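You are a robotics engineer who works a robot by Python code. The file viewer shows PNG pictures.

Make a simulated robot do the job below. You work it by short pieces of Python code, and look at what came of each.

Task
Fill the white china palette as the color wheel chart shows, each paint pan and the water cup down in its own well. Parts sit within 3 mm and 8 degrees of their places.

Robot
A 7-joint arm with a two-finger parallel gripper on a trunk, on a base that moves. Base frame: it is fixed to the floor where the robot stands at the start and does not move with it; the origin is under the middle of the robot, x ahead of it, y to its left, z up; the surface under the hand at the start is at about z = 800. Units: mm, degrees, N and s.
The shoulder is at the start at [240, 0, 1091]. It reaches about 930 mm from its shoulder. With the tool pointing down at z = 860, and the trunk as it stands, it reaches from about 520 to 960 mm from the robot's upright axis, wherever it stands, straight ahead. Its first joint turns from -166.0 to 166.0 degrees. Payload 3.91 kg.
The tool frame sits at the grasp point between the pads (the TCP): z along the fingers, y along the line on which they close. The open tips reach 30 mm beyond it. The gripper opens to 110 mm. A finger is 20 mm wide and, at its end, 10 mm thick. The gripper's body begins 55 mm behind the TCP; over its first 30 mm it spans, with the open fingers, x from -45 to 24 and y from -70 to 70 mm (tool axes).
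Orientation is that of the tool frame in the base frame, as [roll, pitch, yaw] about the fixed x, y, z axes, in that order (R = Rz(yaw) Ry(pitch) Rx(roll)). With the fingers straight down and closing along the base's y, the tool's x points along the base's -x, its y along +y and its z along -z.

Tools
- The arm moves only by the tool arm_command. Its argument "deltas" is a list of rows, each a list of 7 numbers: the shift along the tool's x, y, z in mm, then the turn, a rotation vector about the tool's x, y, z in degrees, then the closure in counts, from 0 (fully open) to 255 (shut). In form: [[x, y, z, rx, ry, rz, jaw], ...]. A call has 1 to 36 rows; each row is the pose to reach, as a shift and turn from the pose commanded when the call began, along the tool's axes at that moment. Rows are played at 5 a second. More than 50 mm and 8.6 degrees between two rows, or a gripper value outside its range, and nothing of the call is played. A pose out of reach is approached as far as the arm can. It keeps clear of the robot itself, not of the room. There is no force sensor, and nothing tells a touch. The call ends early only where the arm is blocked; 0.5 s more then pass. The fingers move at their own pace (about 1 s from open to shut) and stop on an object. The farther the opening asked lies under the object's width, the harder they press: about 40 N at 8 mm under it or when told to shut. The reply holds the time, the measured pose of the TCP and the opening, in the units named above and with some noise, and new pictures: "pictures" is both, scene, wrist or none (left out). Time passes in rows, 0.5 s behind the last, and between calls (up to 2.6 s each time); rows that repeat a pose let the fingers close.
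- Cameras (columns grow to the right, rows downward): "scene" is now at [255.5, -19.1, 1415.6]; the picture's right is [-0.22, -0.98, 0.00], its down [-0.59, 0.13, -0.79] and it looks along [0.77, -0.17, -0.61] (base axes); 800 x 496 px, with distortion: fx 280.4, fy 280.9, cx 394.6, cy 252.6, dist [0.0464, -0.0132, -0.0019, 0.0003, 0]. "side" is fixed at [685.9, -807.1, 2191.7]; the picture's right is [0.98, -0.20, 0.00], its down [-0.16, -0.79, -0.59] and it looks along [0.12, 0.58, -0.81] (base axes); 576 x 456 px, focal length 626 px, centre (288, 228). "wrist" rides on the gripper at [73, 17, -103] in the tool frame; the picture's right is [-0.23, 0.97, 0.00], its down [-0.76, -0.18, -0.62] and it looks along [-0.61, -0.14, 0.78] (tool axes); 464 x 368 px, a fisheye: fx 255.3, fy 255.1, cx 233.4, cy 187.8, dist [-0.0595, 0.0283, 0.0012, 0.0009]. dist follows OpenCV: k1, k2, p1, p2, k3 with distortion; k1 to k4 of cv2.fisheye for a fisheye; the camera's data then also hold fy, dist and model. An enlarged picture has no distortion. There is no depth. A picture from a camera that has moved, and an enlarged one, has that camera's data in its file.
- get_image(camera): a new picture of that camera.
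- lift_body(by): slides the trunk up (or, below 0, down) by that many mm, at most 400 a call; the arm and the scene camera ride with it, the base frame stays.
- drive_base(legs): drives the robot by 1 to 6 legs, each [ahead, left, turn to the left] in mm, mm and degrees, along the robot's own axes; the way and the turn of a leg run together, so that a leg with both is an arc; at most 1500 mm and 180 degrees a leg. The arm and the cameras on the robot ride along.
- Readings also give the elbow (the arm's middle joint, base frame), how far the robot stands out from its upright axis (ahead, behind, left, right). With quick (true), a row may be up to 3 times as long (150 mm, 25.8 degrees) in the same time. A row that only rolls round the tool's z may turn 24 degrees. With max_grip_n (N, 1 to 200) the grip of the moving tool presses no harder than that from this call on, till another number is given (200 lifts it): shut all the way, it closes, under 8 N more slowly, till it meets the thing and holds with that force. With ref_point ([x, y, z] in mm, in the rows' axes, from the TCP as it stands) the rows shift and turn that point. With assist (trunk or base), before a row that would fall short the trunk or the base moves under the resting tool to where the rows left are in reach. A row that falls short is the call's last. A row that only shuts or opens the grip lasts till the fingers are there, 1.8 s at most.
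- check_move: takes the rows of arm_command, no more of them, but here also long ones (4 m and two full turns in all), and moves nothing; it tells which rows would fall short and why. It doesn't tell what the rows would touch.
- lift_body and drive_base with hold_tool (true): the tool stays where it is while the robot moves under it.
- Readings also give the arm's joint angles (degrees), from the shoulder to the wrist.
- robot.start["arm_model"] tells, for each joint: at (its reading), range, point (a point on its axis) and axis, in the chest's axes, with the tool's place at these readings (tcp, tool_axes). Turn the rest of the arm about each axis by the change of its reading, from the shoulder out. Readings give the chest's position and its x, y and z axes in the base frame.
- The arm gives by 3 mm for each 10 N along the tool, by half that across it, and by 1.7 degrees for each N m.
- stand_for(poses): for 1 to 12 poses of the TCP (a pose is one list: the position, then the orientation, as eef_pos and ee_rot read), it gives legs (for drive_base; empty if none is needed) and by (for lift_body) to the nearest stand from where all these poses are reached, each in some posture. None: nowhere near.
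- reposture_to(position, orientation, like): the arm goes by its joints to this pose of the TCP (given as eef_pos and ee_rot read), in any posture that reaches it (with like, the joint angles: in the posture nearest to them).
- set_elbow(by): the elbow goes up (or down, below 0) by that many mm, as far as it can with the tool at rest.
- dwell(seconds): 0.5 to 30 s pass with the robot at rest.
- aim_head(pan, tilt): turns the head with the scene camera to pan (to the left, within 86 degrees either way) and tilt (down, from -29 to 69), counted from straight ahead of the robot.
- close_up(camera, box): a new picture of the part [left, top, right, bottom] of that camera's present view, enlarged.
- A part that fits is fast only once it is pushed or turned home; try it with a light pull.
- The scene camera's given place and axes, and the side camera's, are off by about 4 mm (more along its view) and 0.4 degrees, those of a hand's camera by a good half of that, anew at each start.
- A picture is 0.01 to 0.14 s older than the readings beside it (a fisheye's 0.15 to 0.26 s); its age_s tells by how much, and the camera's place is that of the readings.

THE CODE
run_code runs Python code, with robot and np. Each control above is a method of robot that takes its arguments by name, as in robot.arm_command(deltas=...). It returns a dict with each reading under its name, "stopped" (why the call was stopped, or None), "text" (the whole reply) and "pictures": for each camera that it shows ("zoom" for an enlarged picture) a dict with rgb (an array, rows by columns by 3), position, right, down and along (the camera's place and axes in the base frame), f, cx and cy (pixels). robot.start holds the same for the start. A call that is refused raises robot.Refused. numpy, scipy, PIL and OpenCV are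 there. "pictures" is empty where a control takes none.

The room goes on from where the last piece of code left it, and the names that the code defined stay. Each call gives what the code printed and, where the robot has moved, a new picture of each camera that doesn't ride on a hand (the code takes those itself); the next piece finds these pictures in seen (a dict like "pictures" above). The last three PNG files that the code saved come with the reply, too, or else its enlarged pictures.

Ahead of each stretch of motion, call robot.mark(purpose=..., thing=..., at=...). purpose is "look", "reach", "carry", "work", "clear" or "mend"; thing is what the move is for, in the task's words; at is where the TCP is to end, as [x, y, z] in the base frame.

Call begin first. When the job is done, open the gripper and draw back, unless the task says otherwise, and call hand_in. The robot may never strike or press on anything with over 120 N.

Request:
begin()

```text
The code runs in /workdir/runs/start0.
time: 0.0
eef_pos: [532.5, 296.9, 1103.3]
ee_rot: [-179.9, 0.0, -179.9]
opening: 109.9
joint angles: [-101.9, 101.5, 64.3, 110.2, 69.3, 109.3, 165.4]
elbow: [202.0, 349.7, 1177.9]
trunk travel left (down, up): [-606.0, 76.0]
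robot x, y, heading: [3.8, -0.5, -0.1]
stands out: [577.0, 340.0, 416.0, 340.0]
chest position: [140.9, 0.3, 1093.1]
chest axes: [[1.0, 0.0, 0.0], [0.0, 1.0, 0.0], [0.0, 0.0, 1.0]]
head pan, tilt: [-12.5, 37.5]
at 0 s; pictures: scene, side
```

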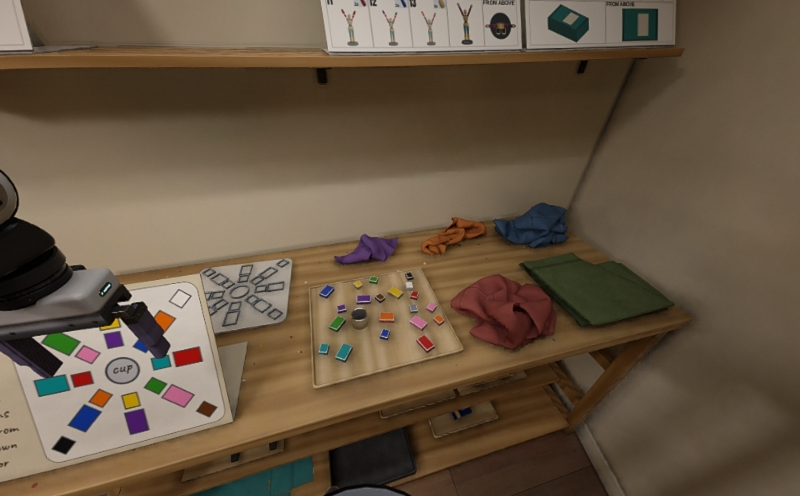

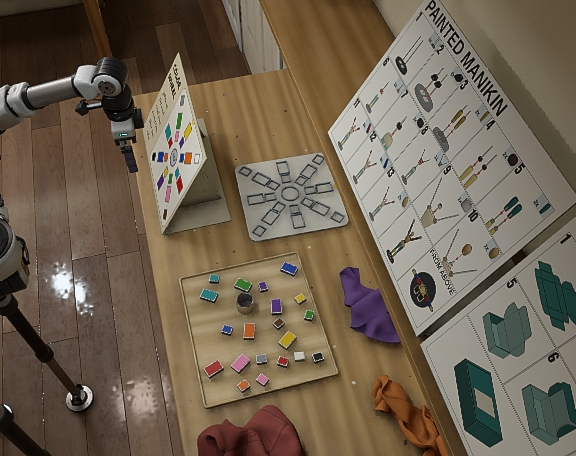

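```python
from PIL import Image
import json
print({k:v for k,v in robot.start.items() if k not in('pictures','text')})
def save(p,name):
    Image.fromarray(p['rgb']).save(name)
def cam(p): return {k:v for k,v in p.items() if k!='rgb'}
for k,p in robot.start['pictures'].items(): print(k,cam(p))
z1=robot.close_up(camera='scene',box=[0,260,260,490])['pictures']['zoom']; save(z1,'z1.png'); print(cam(z1), z1['rgb'].shape)
z2=robot.close_up(camera='side',box=[225,140,360,250])['pictures']['zoom']; save(z2,'z2.png');print(cam(z2), z2['rgb'].shape)
z3=robot.close_up(camera='side',box=[170,245,350,415])['pictures']['zoom']; save(z3,'z3.png');print(cam(z3), z3['rgb'].shape)
```

```text
{'stopped': None, 'time': 0.0, 'eef_pos': [532.5, 296.9, 1103.3], 'ee_rot': [-179.9, 0.0, -179.9], 'opening': 109.9, 'joint angles': [-101.9, 101.5, 64.3, 110.2, 69.3, 109.3, 165.4], 'elbow': [202.0, 349.7, 1177.9], 'trunk travel left (down, up)': [-606.0, 76.0], 'robot x, y, heading': [3.8, -0.5, -0.1], 'stands out': [577.0, 340.0, 416.0, 340.0], 'chest position': [140.9, 0.3, 1093.1], 'chest axes': [[1.0, 0.0, 0.0], [0.0, 1.0, 0.0], [0.0, 0.0, 1.0]], 'head pan, tilt': [-12.5, 37.5], 'arm_model': {'at': [-101.86, 101.5, 64.27, 110.21, 69.31, 109.29, 165.37], 'range': [[-164.0, 164.0], [-66.0, 124.0], [-147.0, 147.0], [2.0, 147.0], [-164.0, 164.0], [-115.0, 115.0], [-172.0, 172.0]], 'point': [[100.0, 0.0, 100.0], [100.0, 0.0, 0.0], [78.3, 103.6, 21.5], [59.2, 348.8, 86.8], [168.8, 354.4, 136.6], [392.4, 296.4, 217.5], [392.4, 296.4, 147.5]], 'axis': [[0.0, 0.0, -1.0], [0.9787, 0.2055, 0.0], [-0.2013, 0.959, 0.1994], [0.388, 0.265, -0.8827], [0.9136, -0.2372, 0.3303], [0.251, 0.968, 0.0007], [0.0001, 0.0007, -1.0]], 'slides': [False, False, False, False, False, False, False], 'tcp': [392.5, 296.5,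 12.5], 'tool_axes': [[-1.0, -0.0016, -0.0001], [-0.0016, 1.0, 0.0007], [0.0001, 0.0007, -1.0]]}}
scene {'position': array([ 255.5,  -19.1, 1415.6]), 'right': array([-0.2173, -0.9761,  0.    ]), 'down': array([-0.5947,  0.1324, -0.793 ]), 'along': array([ 0.774 , -0.1723, -0.6092]), 'f': 280.4, 'cx': 394.6, 'cy': 252.6, 'fy': 280.9, 'dist': array([ 0.0464, -0.0132, -0.0019,  0.0003,  0.    ]), 'model': 'radial', 'age_s': 0.027}
wrist {'position': array([ 460.1,  313.3, 1206.4]), 'right': array([0.225 , 0.9744, 0.0011]), 'down': array([ 0.7611, -0.1764,  0.6241]), 'along': array([ 0.6083, -0.1395, -0.7813]), 'f': 255.3, 'cx': 233.4, 'cy': 187.8, 'fy': 255.1, 'dist': array([-0.0595,  0.0283,  0.0012,  0.0009]), 'model': 'fisheye', 'age_s': 0.224}
side {'position': array([ 685.9, -807.1, 2191.7]), 'right': array([ 0.9792, -0.2029,  0.    ]), 'down': array([-0.1637, -0.7896, -0.5914]), 'along': array([ 0.12  ,  0.5791, -0.8064]), 'f': 626.4, 'cx': 288.0, 'cy': 228.0, 'age_s': 0.071}
{'position': array([ 255.5,  -19.1, 1415.6]), 'right': array([-0.2173, -0.9761,  0.    ]), 'down': array([-0.5947,  0.1324, -0.793 ]), 'along': array([ 0.774 , -0.1723, -0.6092]), 'f': 623.9, 'cx': 882.5, 'cy': -16.7, 'age_s': 0.027} (499, 800, 3)
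{'position': array([ 685.9, -807.1, 2191.7]), 'right': array([ 0.9792, -0.2029,  0.    ]), 'down': array([-0.1637, -0.7896, -0.5914]), 'along': array([ 0.12  ,  0.5791, -0.8064]), 'f': 2596.8, 'cx': 269.3, 'cy': 364.8, 'age_s': 0.071} (456, 576, 3)
{'position': array([ 685.9, -807.1, 2191.7]), 'right': array([ 0.9792, -0.2029,  0.    ]), 'down': array([-0.1637, -0.7896, -0.5914]), 'along': array([ 0.12  ,  0.5791, -0.8064]), 'f': 1680.3, 'cx': 363.1, 'cy': -45.6, 'age_s': 0.071} (456, 576, 3)
at 0 s; pictures: z1.png, z2.png, z3.png
```

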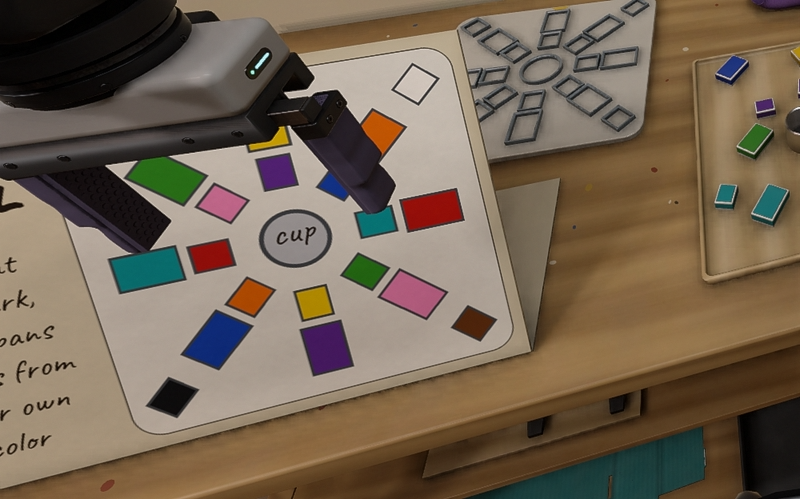

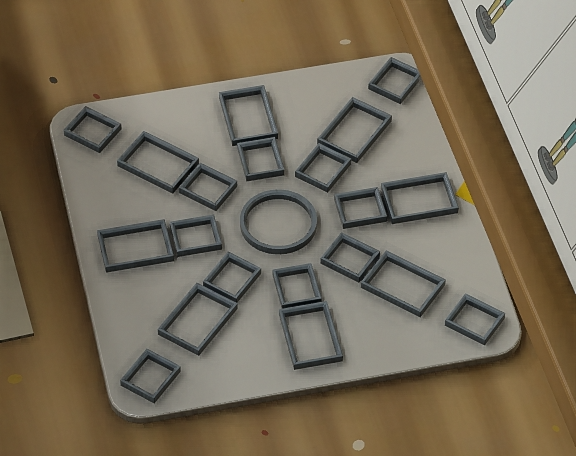

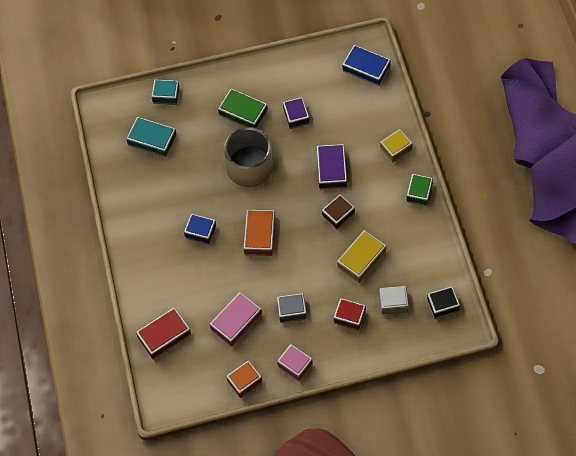

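```python
z1=robot.close_up(camera='side',box=[125,45,235,240])['pictures']['zoom']; save(z1,'z1.png'); zc=z1
w=robot.get_image(camera='wrist')['pictures']['wrist']; Image.fromarray(w['rgb']).resize((928,736),Image.LANCZOS).save('z2.png'); w0=w
z3=robot.close_up(camera='scene',box=[0,330,130,496])['pictures']['zoom']; save(z3,'z3.png')
```

```text
at 0 s; pictures: z1.png, z2.png, z3.png
```

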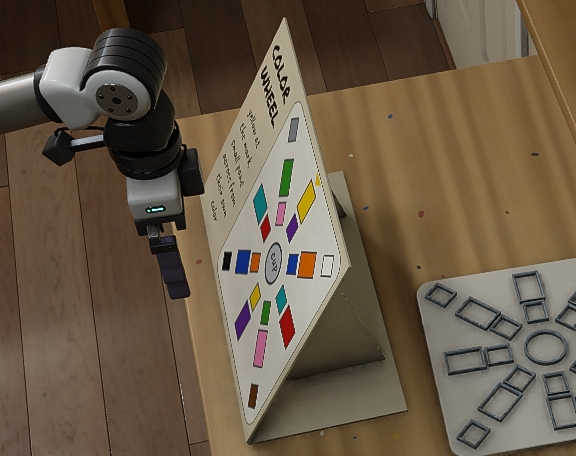

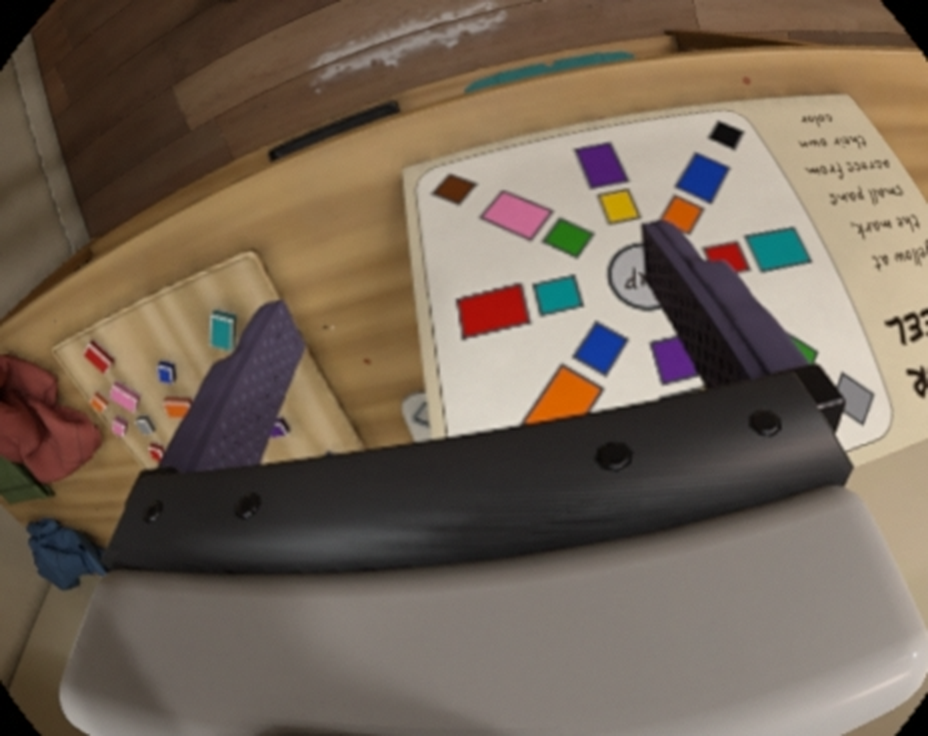

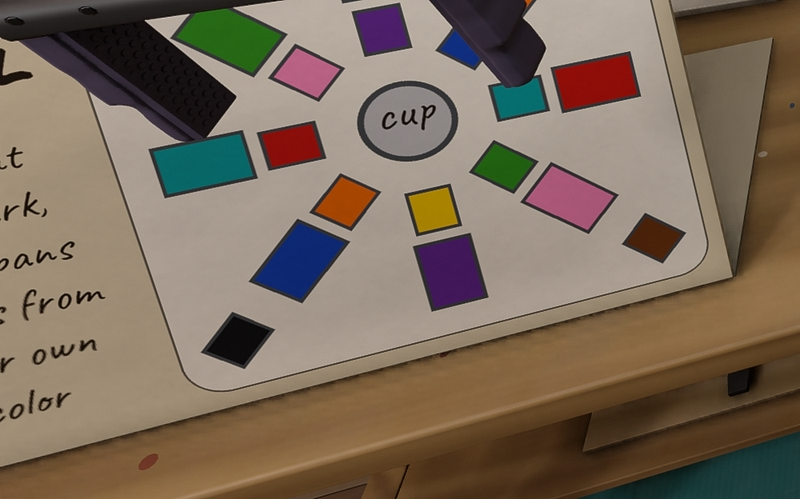

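```python
import cv2
from scipy.spatial.transform import Rotation as Rot
def proj(p,P):
    P=np.asarray(P,float); d=P-p['position']
    x=d@p['right']; y=d@p['down']; z=d@p['along']
    a=x/z; b=y/z; fy=p.get('fy',p['f'])
    m=p.get('model')
    if m=='radial':
        k1,k2,p1,p2,k3=p['dist']; r2=a*a+b*b; s=1+k1*r2+k2*r2**2+k3*r2**3
        a,b=a*s+2*p1*a*b+p2*(r2+2*a*a), b*s+p1*(r2+2*b*b)+2*p2*a*b
    elif m=='fisheye':
        r=np.hypot(x,y); th=np.arctan2(r,z); k=p['dist']
        td=th*(1+k[0]*th**2+k[1]*th**4+k[2]*th**6+k[3]*th**8)
        a=x/np.maximum(r,1e-9)*td; b=y/np.maximum(r,1e-9)*td
    return np.stack([p['f']*a+p['cx'], fy*b+p['cy']],-1)
def ray(p,uv):
    uv=np.asarray(uv,float); fy=p.get('fy',p['f']); m=p.get('model')
    K=np.array([[p['f'],0,p['cx']],[0,fy,p['cy']],[0,0,1]])
    sh=uv.shape
    if m=='radial': ab=cv2.undistortPoints(uv.reshape(-1,1,2),K,np.array(p['dist'])).reshape(sh)
    elif m=='fisheye': ab=cv2.fisheye.undistortPoints(uv.reshape(-1,1,2),K,np.array(p['dist'])).reshape(sh)
    else: ab=np.stack([(uv[...,0]-p['cx'])/p['f'],(uv[...,1]-p['cy'])/fy],-1)
    d=ab[...,:1]*p['right']+ab[...,1:]*p['down']+p['along']
    return d/np.linalg.norm(d,axis=-1,keepdims=True)
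def onz(p,uv,z):
    d=ray(p,uv); t=(z-p['position'][2])/d[...,2]
    return p['position']+d*t[...,None]
def ortho(p,c,half,z,s=4,grid=None):
    # picture up = +x, picture right = -y
    n=int(2*half*s); i=(np.arange(n)+.5)/s-half
    X=c[0]-i[:,None]+0*i[None,:]; Y=c[1]-i[None,:]+0*i[:,None]
    uv=proj(p,np.stack([X,Y,np.full_like(X,z)],-1)).astype(np.float32)
    im=cv2.remap(p['rgb'],uv[...,0],uv[...,1],cv2.INTER_CUBIC)
    if grid:
        im=im.copy()
        for x in np.arange(np.ceil((c[0]-half)/grid)*grid,c[0]+half,grid):
            r=int((c[0]+half-x)*s); cv2.line(im,(0,r),(12,r),(255,255,0),1); cv2.putText(im,str(int(x)),(14,r+4),0,.4,(255,255,0),1)
        for y in np.arange(np.ceil((c[1]-half)/grid)*grid,c[1]+half,grid):
            r=int((c[1]+half-y)*s); cv2.line(im,(r,0),(r,12),(255,255,0),1); cv2.putText(im,str(int(y)),(r-12,24),0,.4,(255,255,0),1)
    return im
S0=robot.start['pictures']
print(onz(S0['side'],[290,194],810), onz(S0['scene'],[240,292],810))
print(onz(S0['side'],[[180,274],[295,251],[338,374],[205,407]],805), onz(S0['scene'],[[309,286],[421,268],[463,350],[315,388]],805))
print(onz(S0['side'],[[164,235],[230,222],[205,120]],800))
pal_sc=robot.close_up(camera='scene',box=[185,250,305,340])['pictures']['zoom']; save(pal_sc,'z1.png')
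tray_sc=robot.close_up(camera='scene',box=[300,262,470,392])['pictures']['zoom']; save(tray_sc,'z2.png')
pal_sd=robot.close_up(camera='side',box=[230,145,355,245])['pictures']['zoom']
tray_sd=robot.close_up(camera='side',box=[190,255,335,400])['pictures']['zoom']
```

```text
[921.46862061 301.5980174  810.        ] [936.92248331 298.83958644 810.        ]
[[ 586.61037468  100.30669743  805.        ]
 [ 895.10161787  110.2728315   805.        ]
 [ 920.88250244 -250.70314353  805.        ]
 [ 605.53834058 -266.3673174   805.        ]] [[ 923.638818    102.61295176  805.        ]
 [ 929.96864105 -259.44065717  805.        ]
 [ 612.68863664 -270.31726872  805.        ]
 [ 596.2131172    82.94177317  805.        ]]
[[556.37159384 237.8475375  800.        ]
 [739.60738495 245.18928224 800.        ]
 [722.40368846 659.05812571 800.        ]]
at 0 s; pictures: z1.png, z2.png
```

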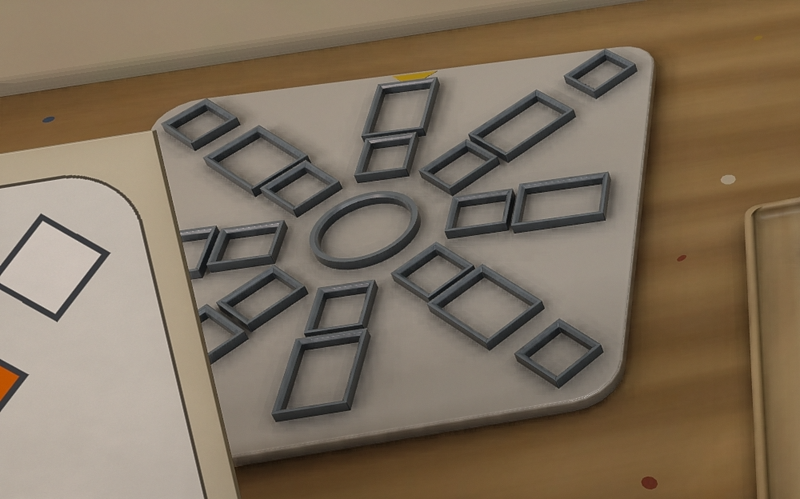

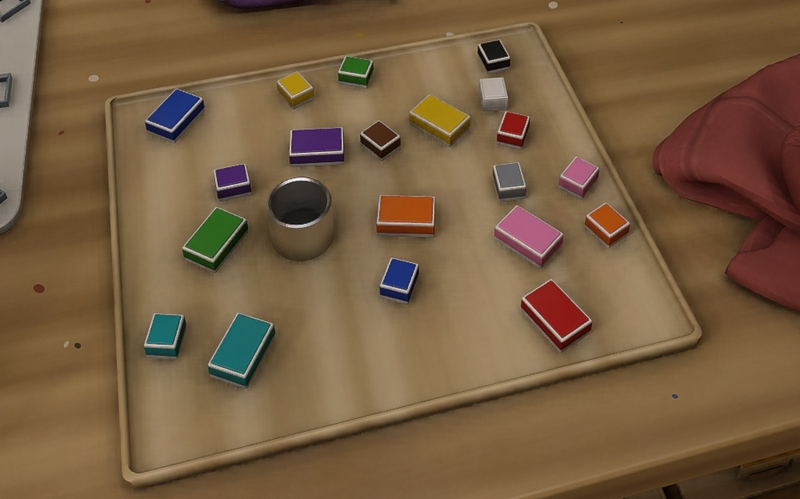

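```python
a=ortho(pal_sc,[925,300],170,815,s=2.5,grid=50); b=ortho(pal_sd,[925,300],170,815,s=2.5,grid=50)
Image.fromarray(np.hstack([a,b])).save('z1.png')
a=ortho(tray_sc,[765,-85],200,818,s=2.2,grid=50); b=ortho(tray_sd,[765,-85],200,818,s=2.2,grid=50)
Image.fromarray(np.hstack([a,b])).save('z2.png')
```

```text
at 0 s; pictures: z1.png, z2.png
```

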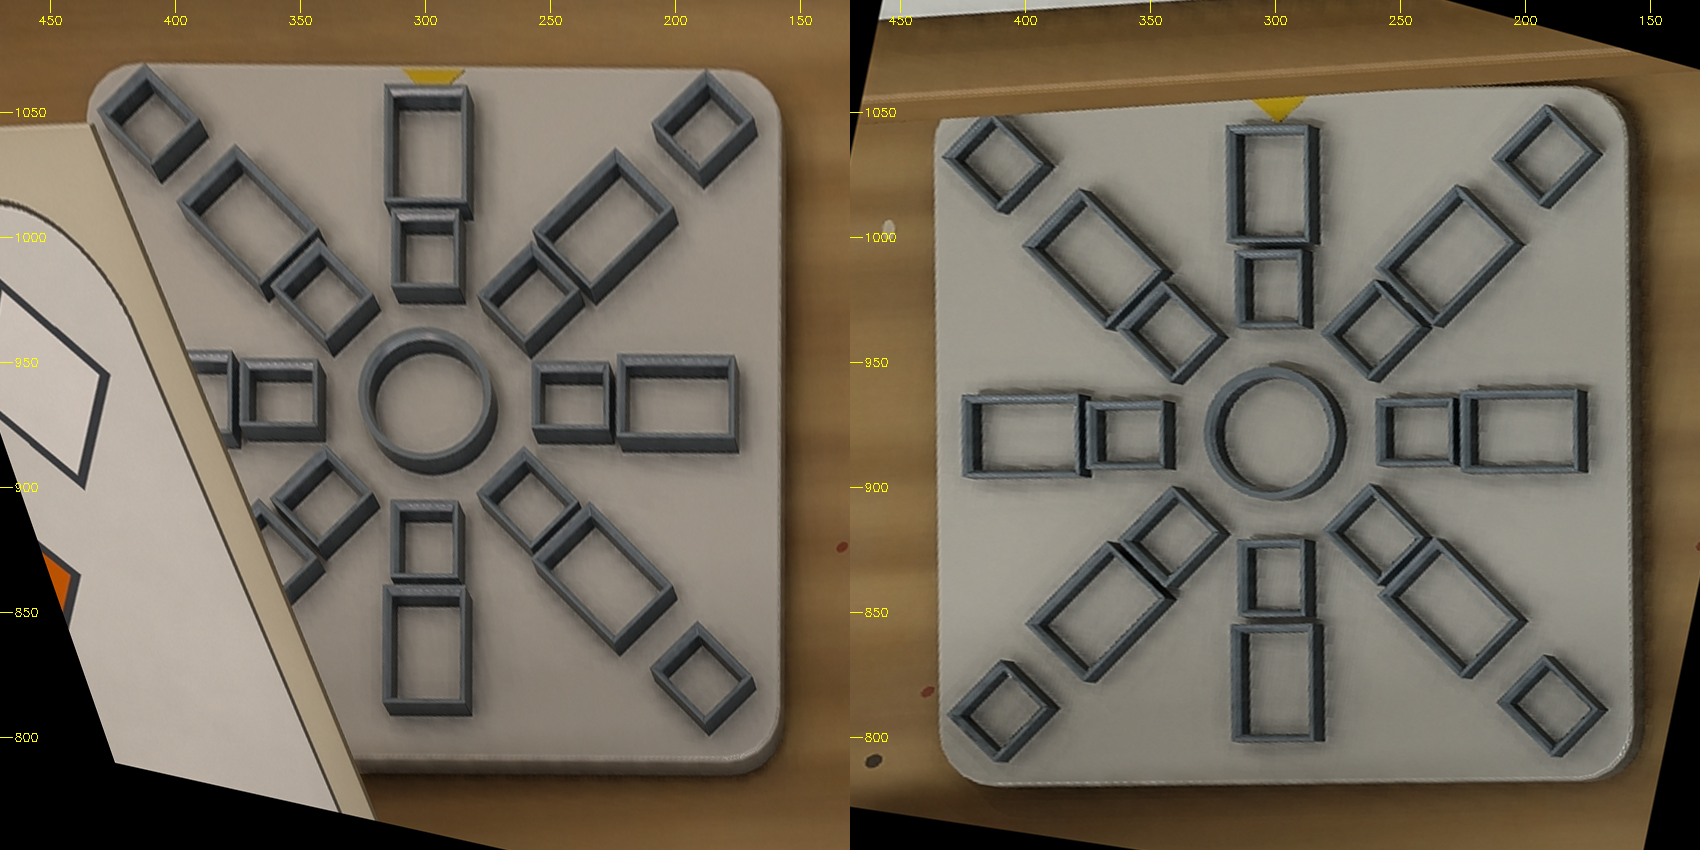

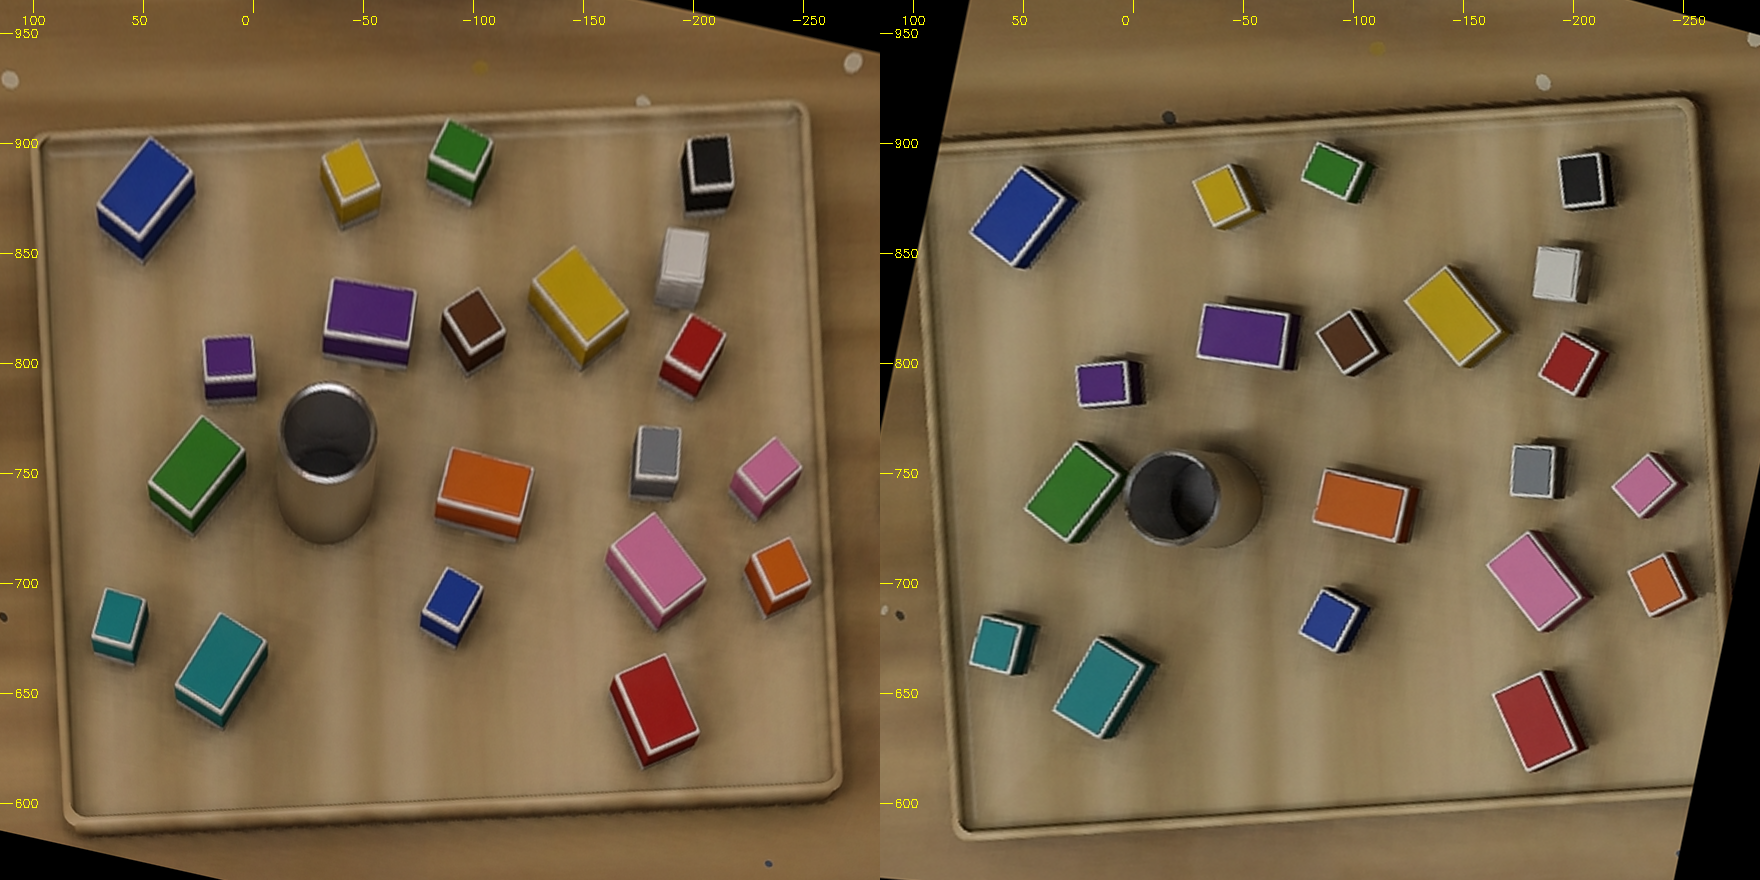

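```python
def tri(obs):
    A=np.zeros((3,3)); b=np.zeros(3)
    for p,uv in obs:
        d=ray(p,np.array(uv,float)); M=np.eye(3)-np.outer(d,d); A+=M; b+=M@p['position']
    X=np.linalg.solve(A,b)
    res=[np.linalg.norm(np.cross(X-p['position'],ray(p,np.array(uv,float)))) for p,uv in obs]
    return X.round(1),np.round(res,1)
sc,sd=S0['scene'],S0['side']
print('chart top right',tri([(sc,[200,274]),(zc,[350,266])]))
print('chart bot right',tri([(sc,[233,421]),(zc,[249,442])]))
X,_=tri([(sc,[200,274]),(zc,[350,266])]); print('chart top left',onz(zc,[285,18],X[2]))
print('table front', onz(sc,[[690,320],[400,400],[130,478]],800), onz(sd,[[133,200],[176,450],[145,250]],800))
for z in (1300,1350,1400,1450): print(z, onz(sc,[[100,56],[400,56],[680,49]],z).round(), onz(sd,[[345,190],[400,330]],z).round())
zs=robot.close_up(camera='side',box=[245,155,341,231])['pictures']['zoom']; Image.fromarray(zs['rgb']).resize((1152,912),Image.CUBIC if hasattr(Image,'CUBIC') else Image.BICUBIC).save('z1.png')
zs2=robot.close_up(camera='scene',box=[200,255,295,335])['pictures']['zoom']; Image.fromarray(zs2['rgb']).resize((1600,998),Image.BICUBIC).save('z2.png')
zs3=robot.close_up(camera='scene',box=[312,295,412,367])['pictures']['zoom']; Image.fromarray(zs3['rgb']).resize((1600,998),Image.BICUBIC).save('z3.png')
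print(zs['f'],zs2['f'],zs3['f'])
```

```text
chart top right (array([ 702. ,  237. , 1074.9]), array([0., 0.]))
chart bot right (array([557.6, 231.4, 817.9]), array([3., 3.]))
chart top left [ 677.10376539  648.66204897 1074.9       ]
table front [[ 575.96527798 -898.24988666  800.        ]
 [ 532.93971693  -92.5801619   800.        ]
 [ 511.58043273  392.88429454  800.        ]] [[ 480.73716413  378.75688095  800.        ]
 [ 530.98130851 -347.48185941  800.        ]
 [ 502.0222171   198.49930888  800.        ]]
1300 [[ 2305.  1048.  1300.]
 [ 2300.  -508.  1300.]
 [ 2133. -2364.  1300.]] [[ 939. -103. 1300.]
 [ 951. -398. 1300.]]
1350 [[ 1419.   586.  1350.]
 [ 1416.  -296.  1350.]
 [ 1321. -1350.  1350.]] [[ 925. -142. 1350.]
 [ 936. -421. 1350.]]
1400 [[ 532.  125. 1400.]
 [ 531.  -85. 1400.]
 [ 509. -336. 1400.]] [[ 911. -182. 1400.]
 [ 921. -444. 1400.]]
1450 [[-354. -337. 1450.]
 [-353.  126. 1450.]
 [-303.  679. 1450.]] [[ 897. -221. 1450.]
 [ 906. -467. 1450.]]
3758.5 1766.3 1960.6
at 0 s; pictures: z1.png, z2.png, z3.png
```

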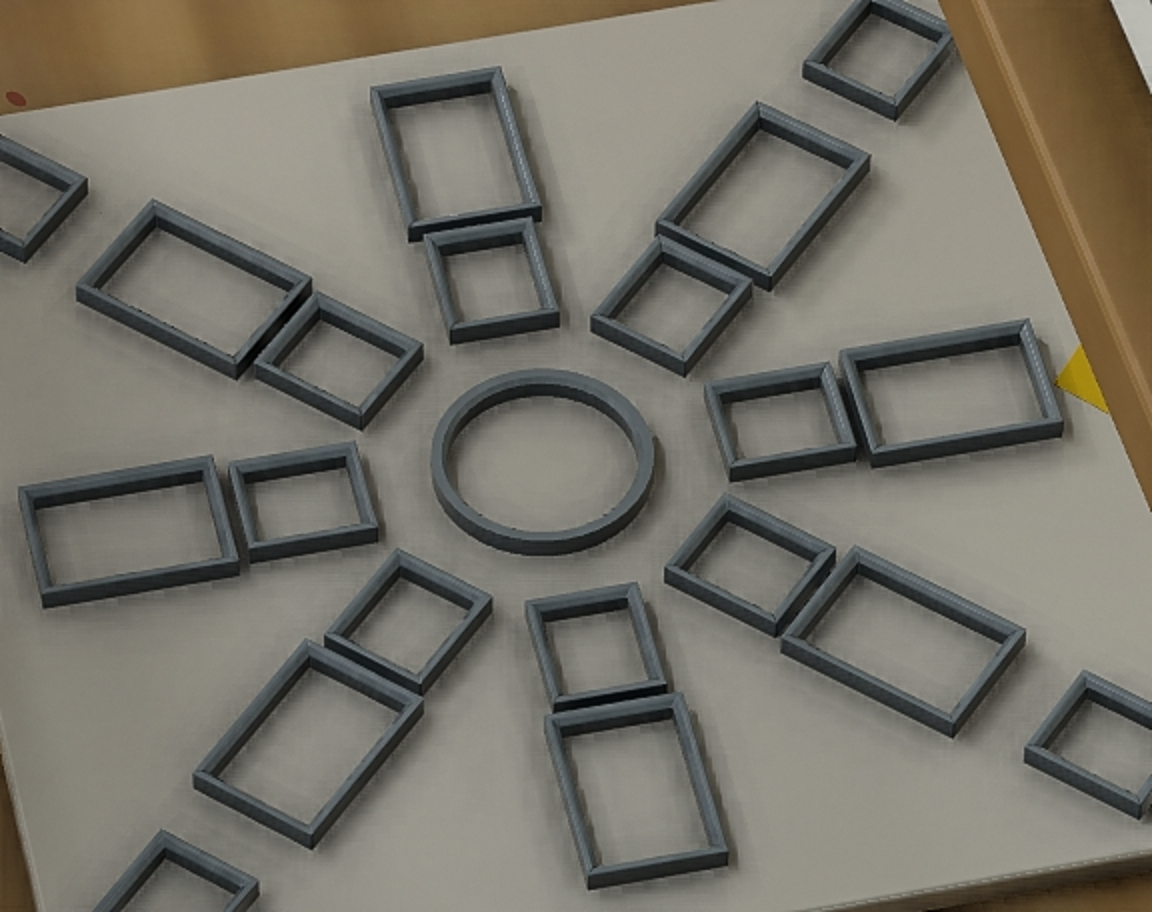

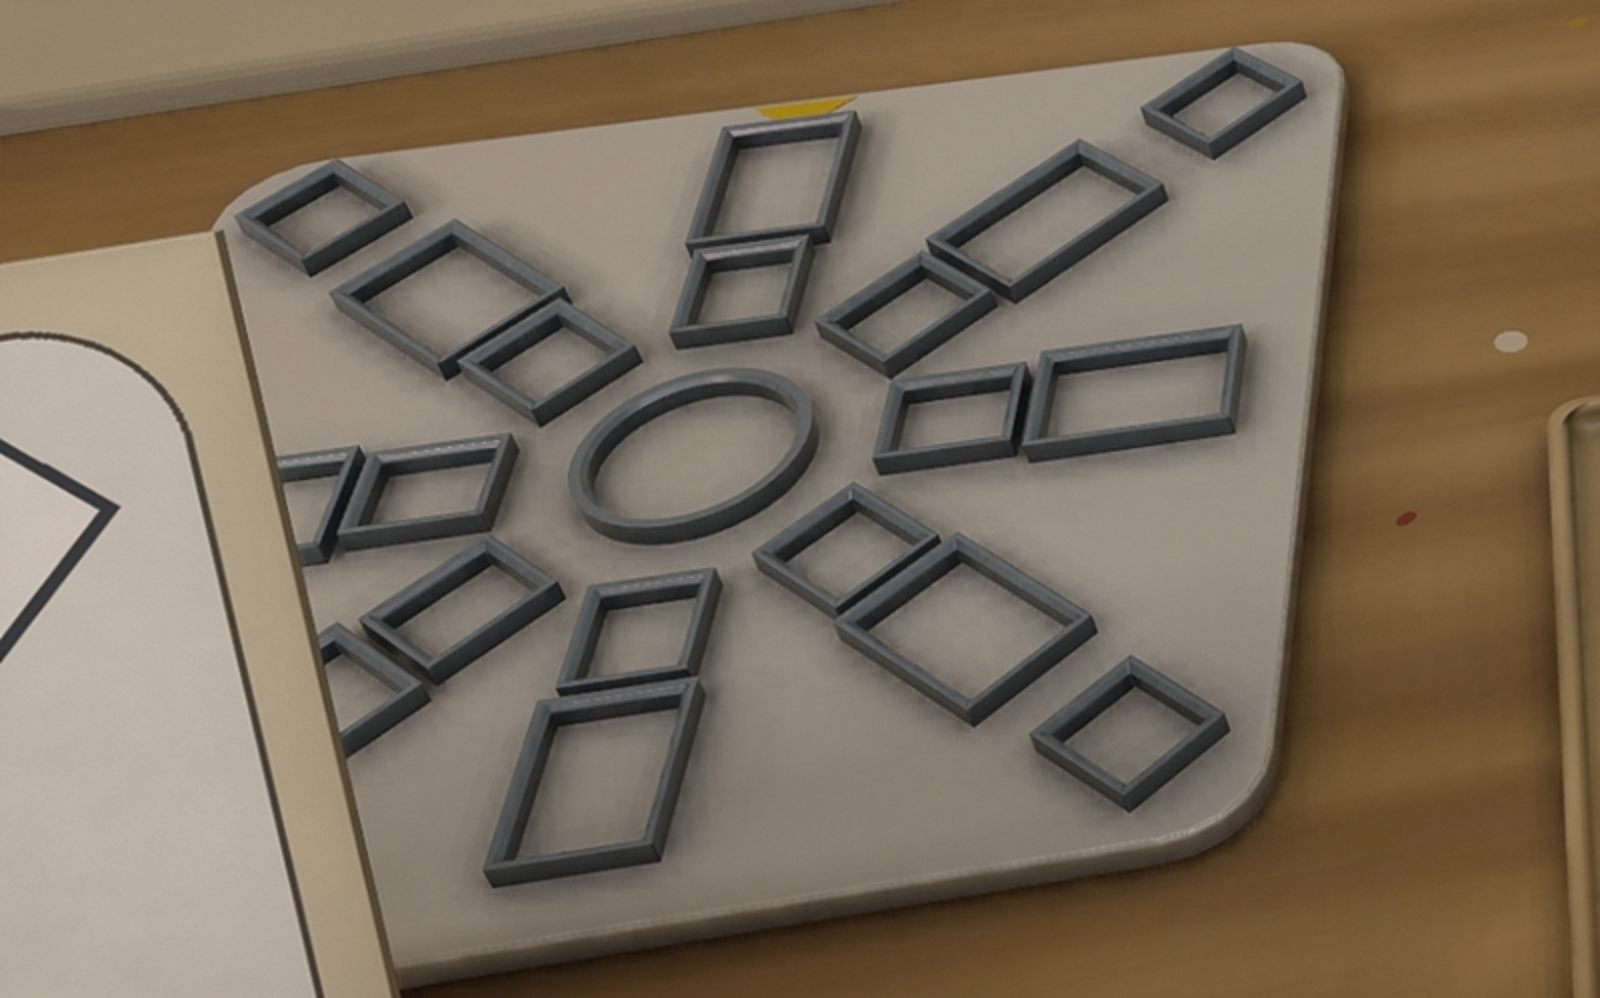

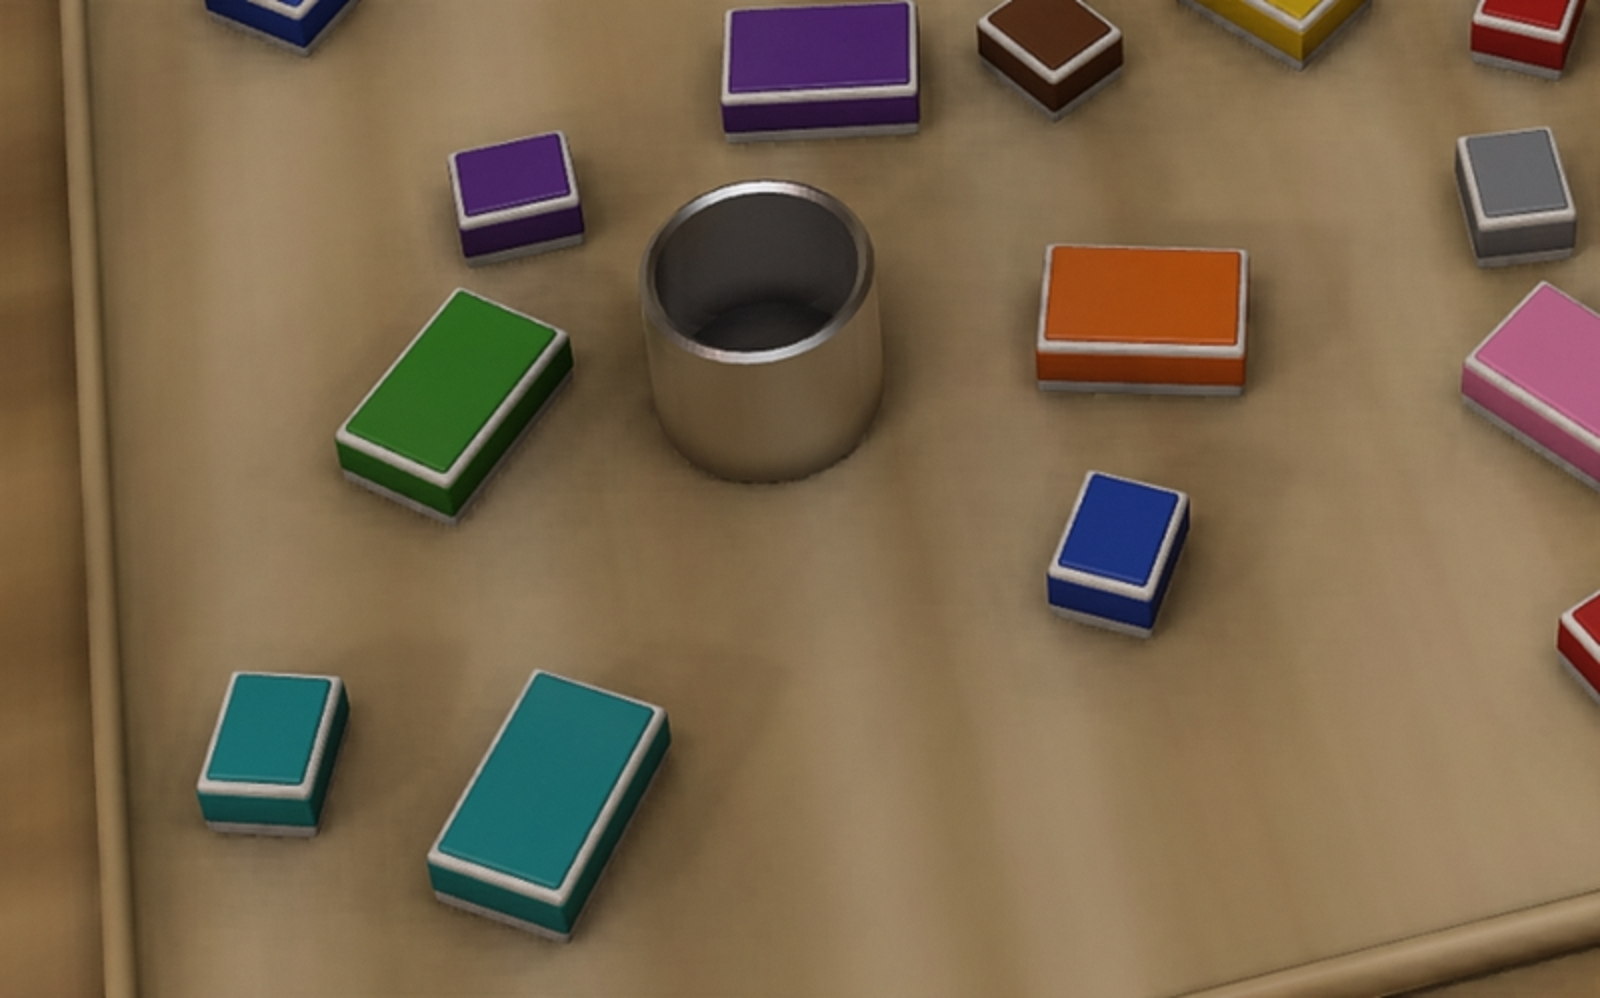

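```python
AM=robot.start['arm_model']
q0=np.array(AM['at']); PT=np.array(AM['point']); AX=np.array(AM['axis']); AX/=np.linalg.norm(AX,axis=1,keepdims=True)
RNG=np.array(AM['range'])
def fk(q):
    R=np.eye(3); t=np.zeros(3); pts=[];axs=[]
    for i in range(7):
        p=R@PT[i]+t; a=R@AX[i]; pts.append(p); axs.append(a)
        Ri=Rot.from_rotvec(a*np.radians(q[i]-q0[i])).as_matrix()
        R=Ri@R; t=Ri@(t-p)+p
    return R@np.array(AM['tcp'])+t, R@np.array(AM['tool_axes']).T, np.array(pts), np.array(axs)
print(fk(np.zeros(7)))
def Rdown(yaw): return Rot.from_euler('xyz',[180,0,yaw],degrees=True).as_matrix()
poses=[[1040,412,848,180,0,225],[1040,187,848,180,0,135],[812,410,848,180,0,135],[655,15,842,180,0,150],[885,-205,842,180,0,180],[700,-240,842,180,0,200],[675,60,842,180,0,170]]
r=robot.stand_for(poses=poses); print(r)
r=robot.check_move(deltas=[[0,-300,0,0,0,0,0],[-200,-300,200,0,0,0,0]]); print(r)
za=robot.close_up(camera='side',box=[0,30,240,240])['pictures']['zoom']; Image.fromarray(za['rgb']).resize((1152,912),Image.BICUBIC).save('z1.png')
zb=robot.close_up(camera='scene',box=[100,350,620,496])['pictures']['zoom']; save(zb,'z2.png')
```

```text
(array([ 1.00030728e+02, -1.03229992e-01, -9.25035269e+02]), array([[-1.00000128e+00,  1.01062770e-05,  1.22567924e-04],
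       [ 1.00153509e-05,  1.00000151e+00, -1.72445485e-04],
       [-1.21449780e-04, -1.72284467e-04, -1.00000023e+00]]), array([[ 1.00000000e+02,  0.00000000e+00,  1.00000000e+02],
       [ 1.00000000e+02,  0.00000000e+00,  0.00000000e+00],
       [ 9.99656371e+01, -5.20067769e-02, -1.08009704e+02],
       [ 1.35178693e+02,  1.17929827e-02, -3.60025530e+02],
       [ 9.99613416e+01, -4.46503413e-02, -4.75278707e+02],
       [ 9.99246166e+01, -1.22427643e-01, -7.20035245e+02],
       [ 9.99276723e+01, -8.53105683e-02, -7.90035235e+02]]), array([[ 0.00000000e+00,  0.00000000e+00, -1.00000000e+00],
       [-3.02776022e-05, -1.00000000e+00,  0.00000000e+00],
       [ 3.64806324e-05, -6.21896436e-05, -9.99999997e-01],
       [ 3.59016147e-05, -9.99999998e-01,  4.19698547e-05],
       [ 1.00854632e-04, -1.04957645e-04, -9.99999989e-01],
       [ 2.16804619e-05, -9.99999985e-01,  1.69748135e-04],
       [ 1.22567893e-04, -1.72445442e-04, -9.99999978e-01]]))
{'stopped': None, 'text': 'legs: [[150.0, 225.0, 0.0]]\nby: 0.0', 'legs': [[150.0, 225.0, 0.0]], 'by': 0.0, 'pictures': {}}
{'stopped': None, 'text': 'every row is in reach', 'every row is in reach': '', 'pictures': {}}
at 0 s; pictures: scene, side, z1.png, z2.png
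```

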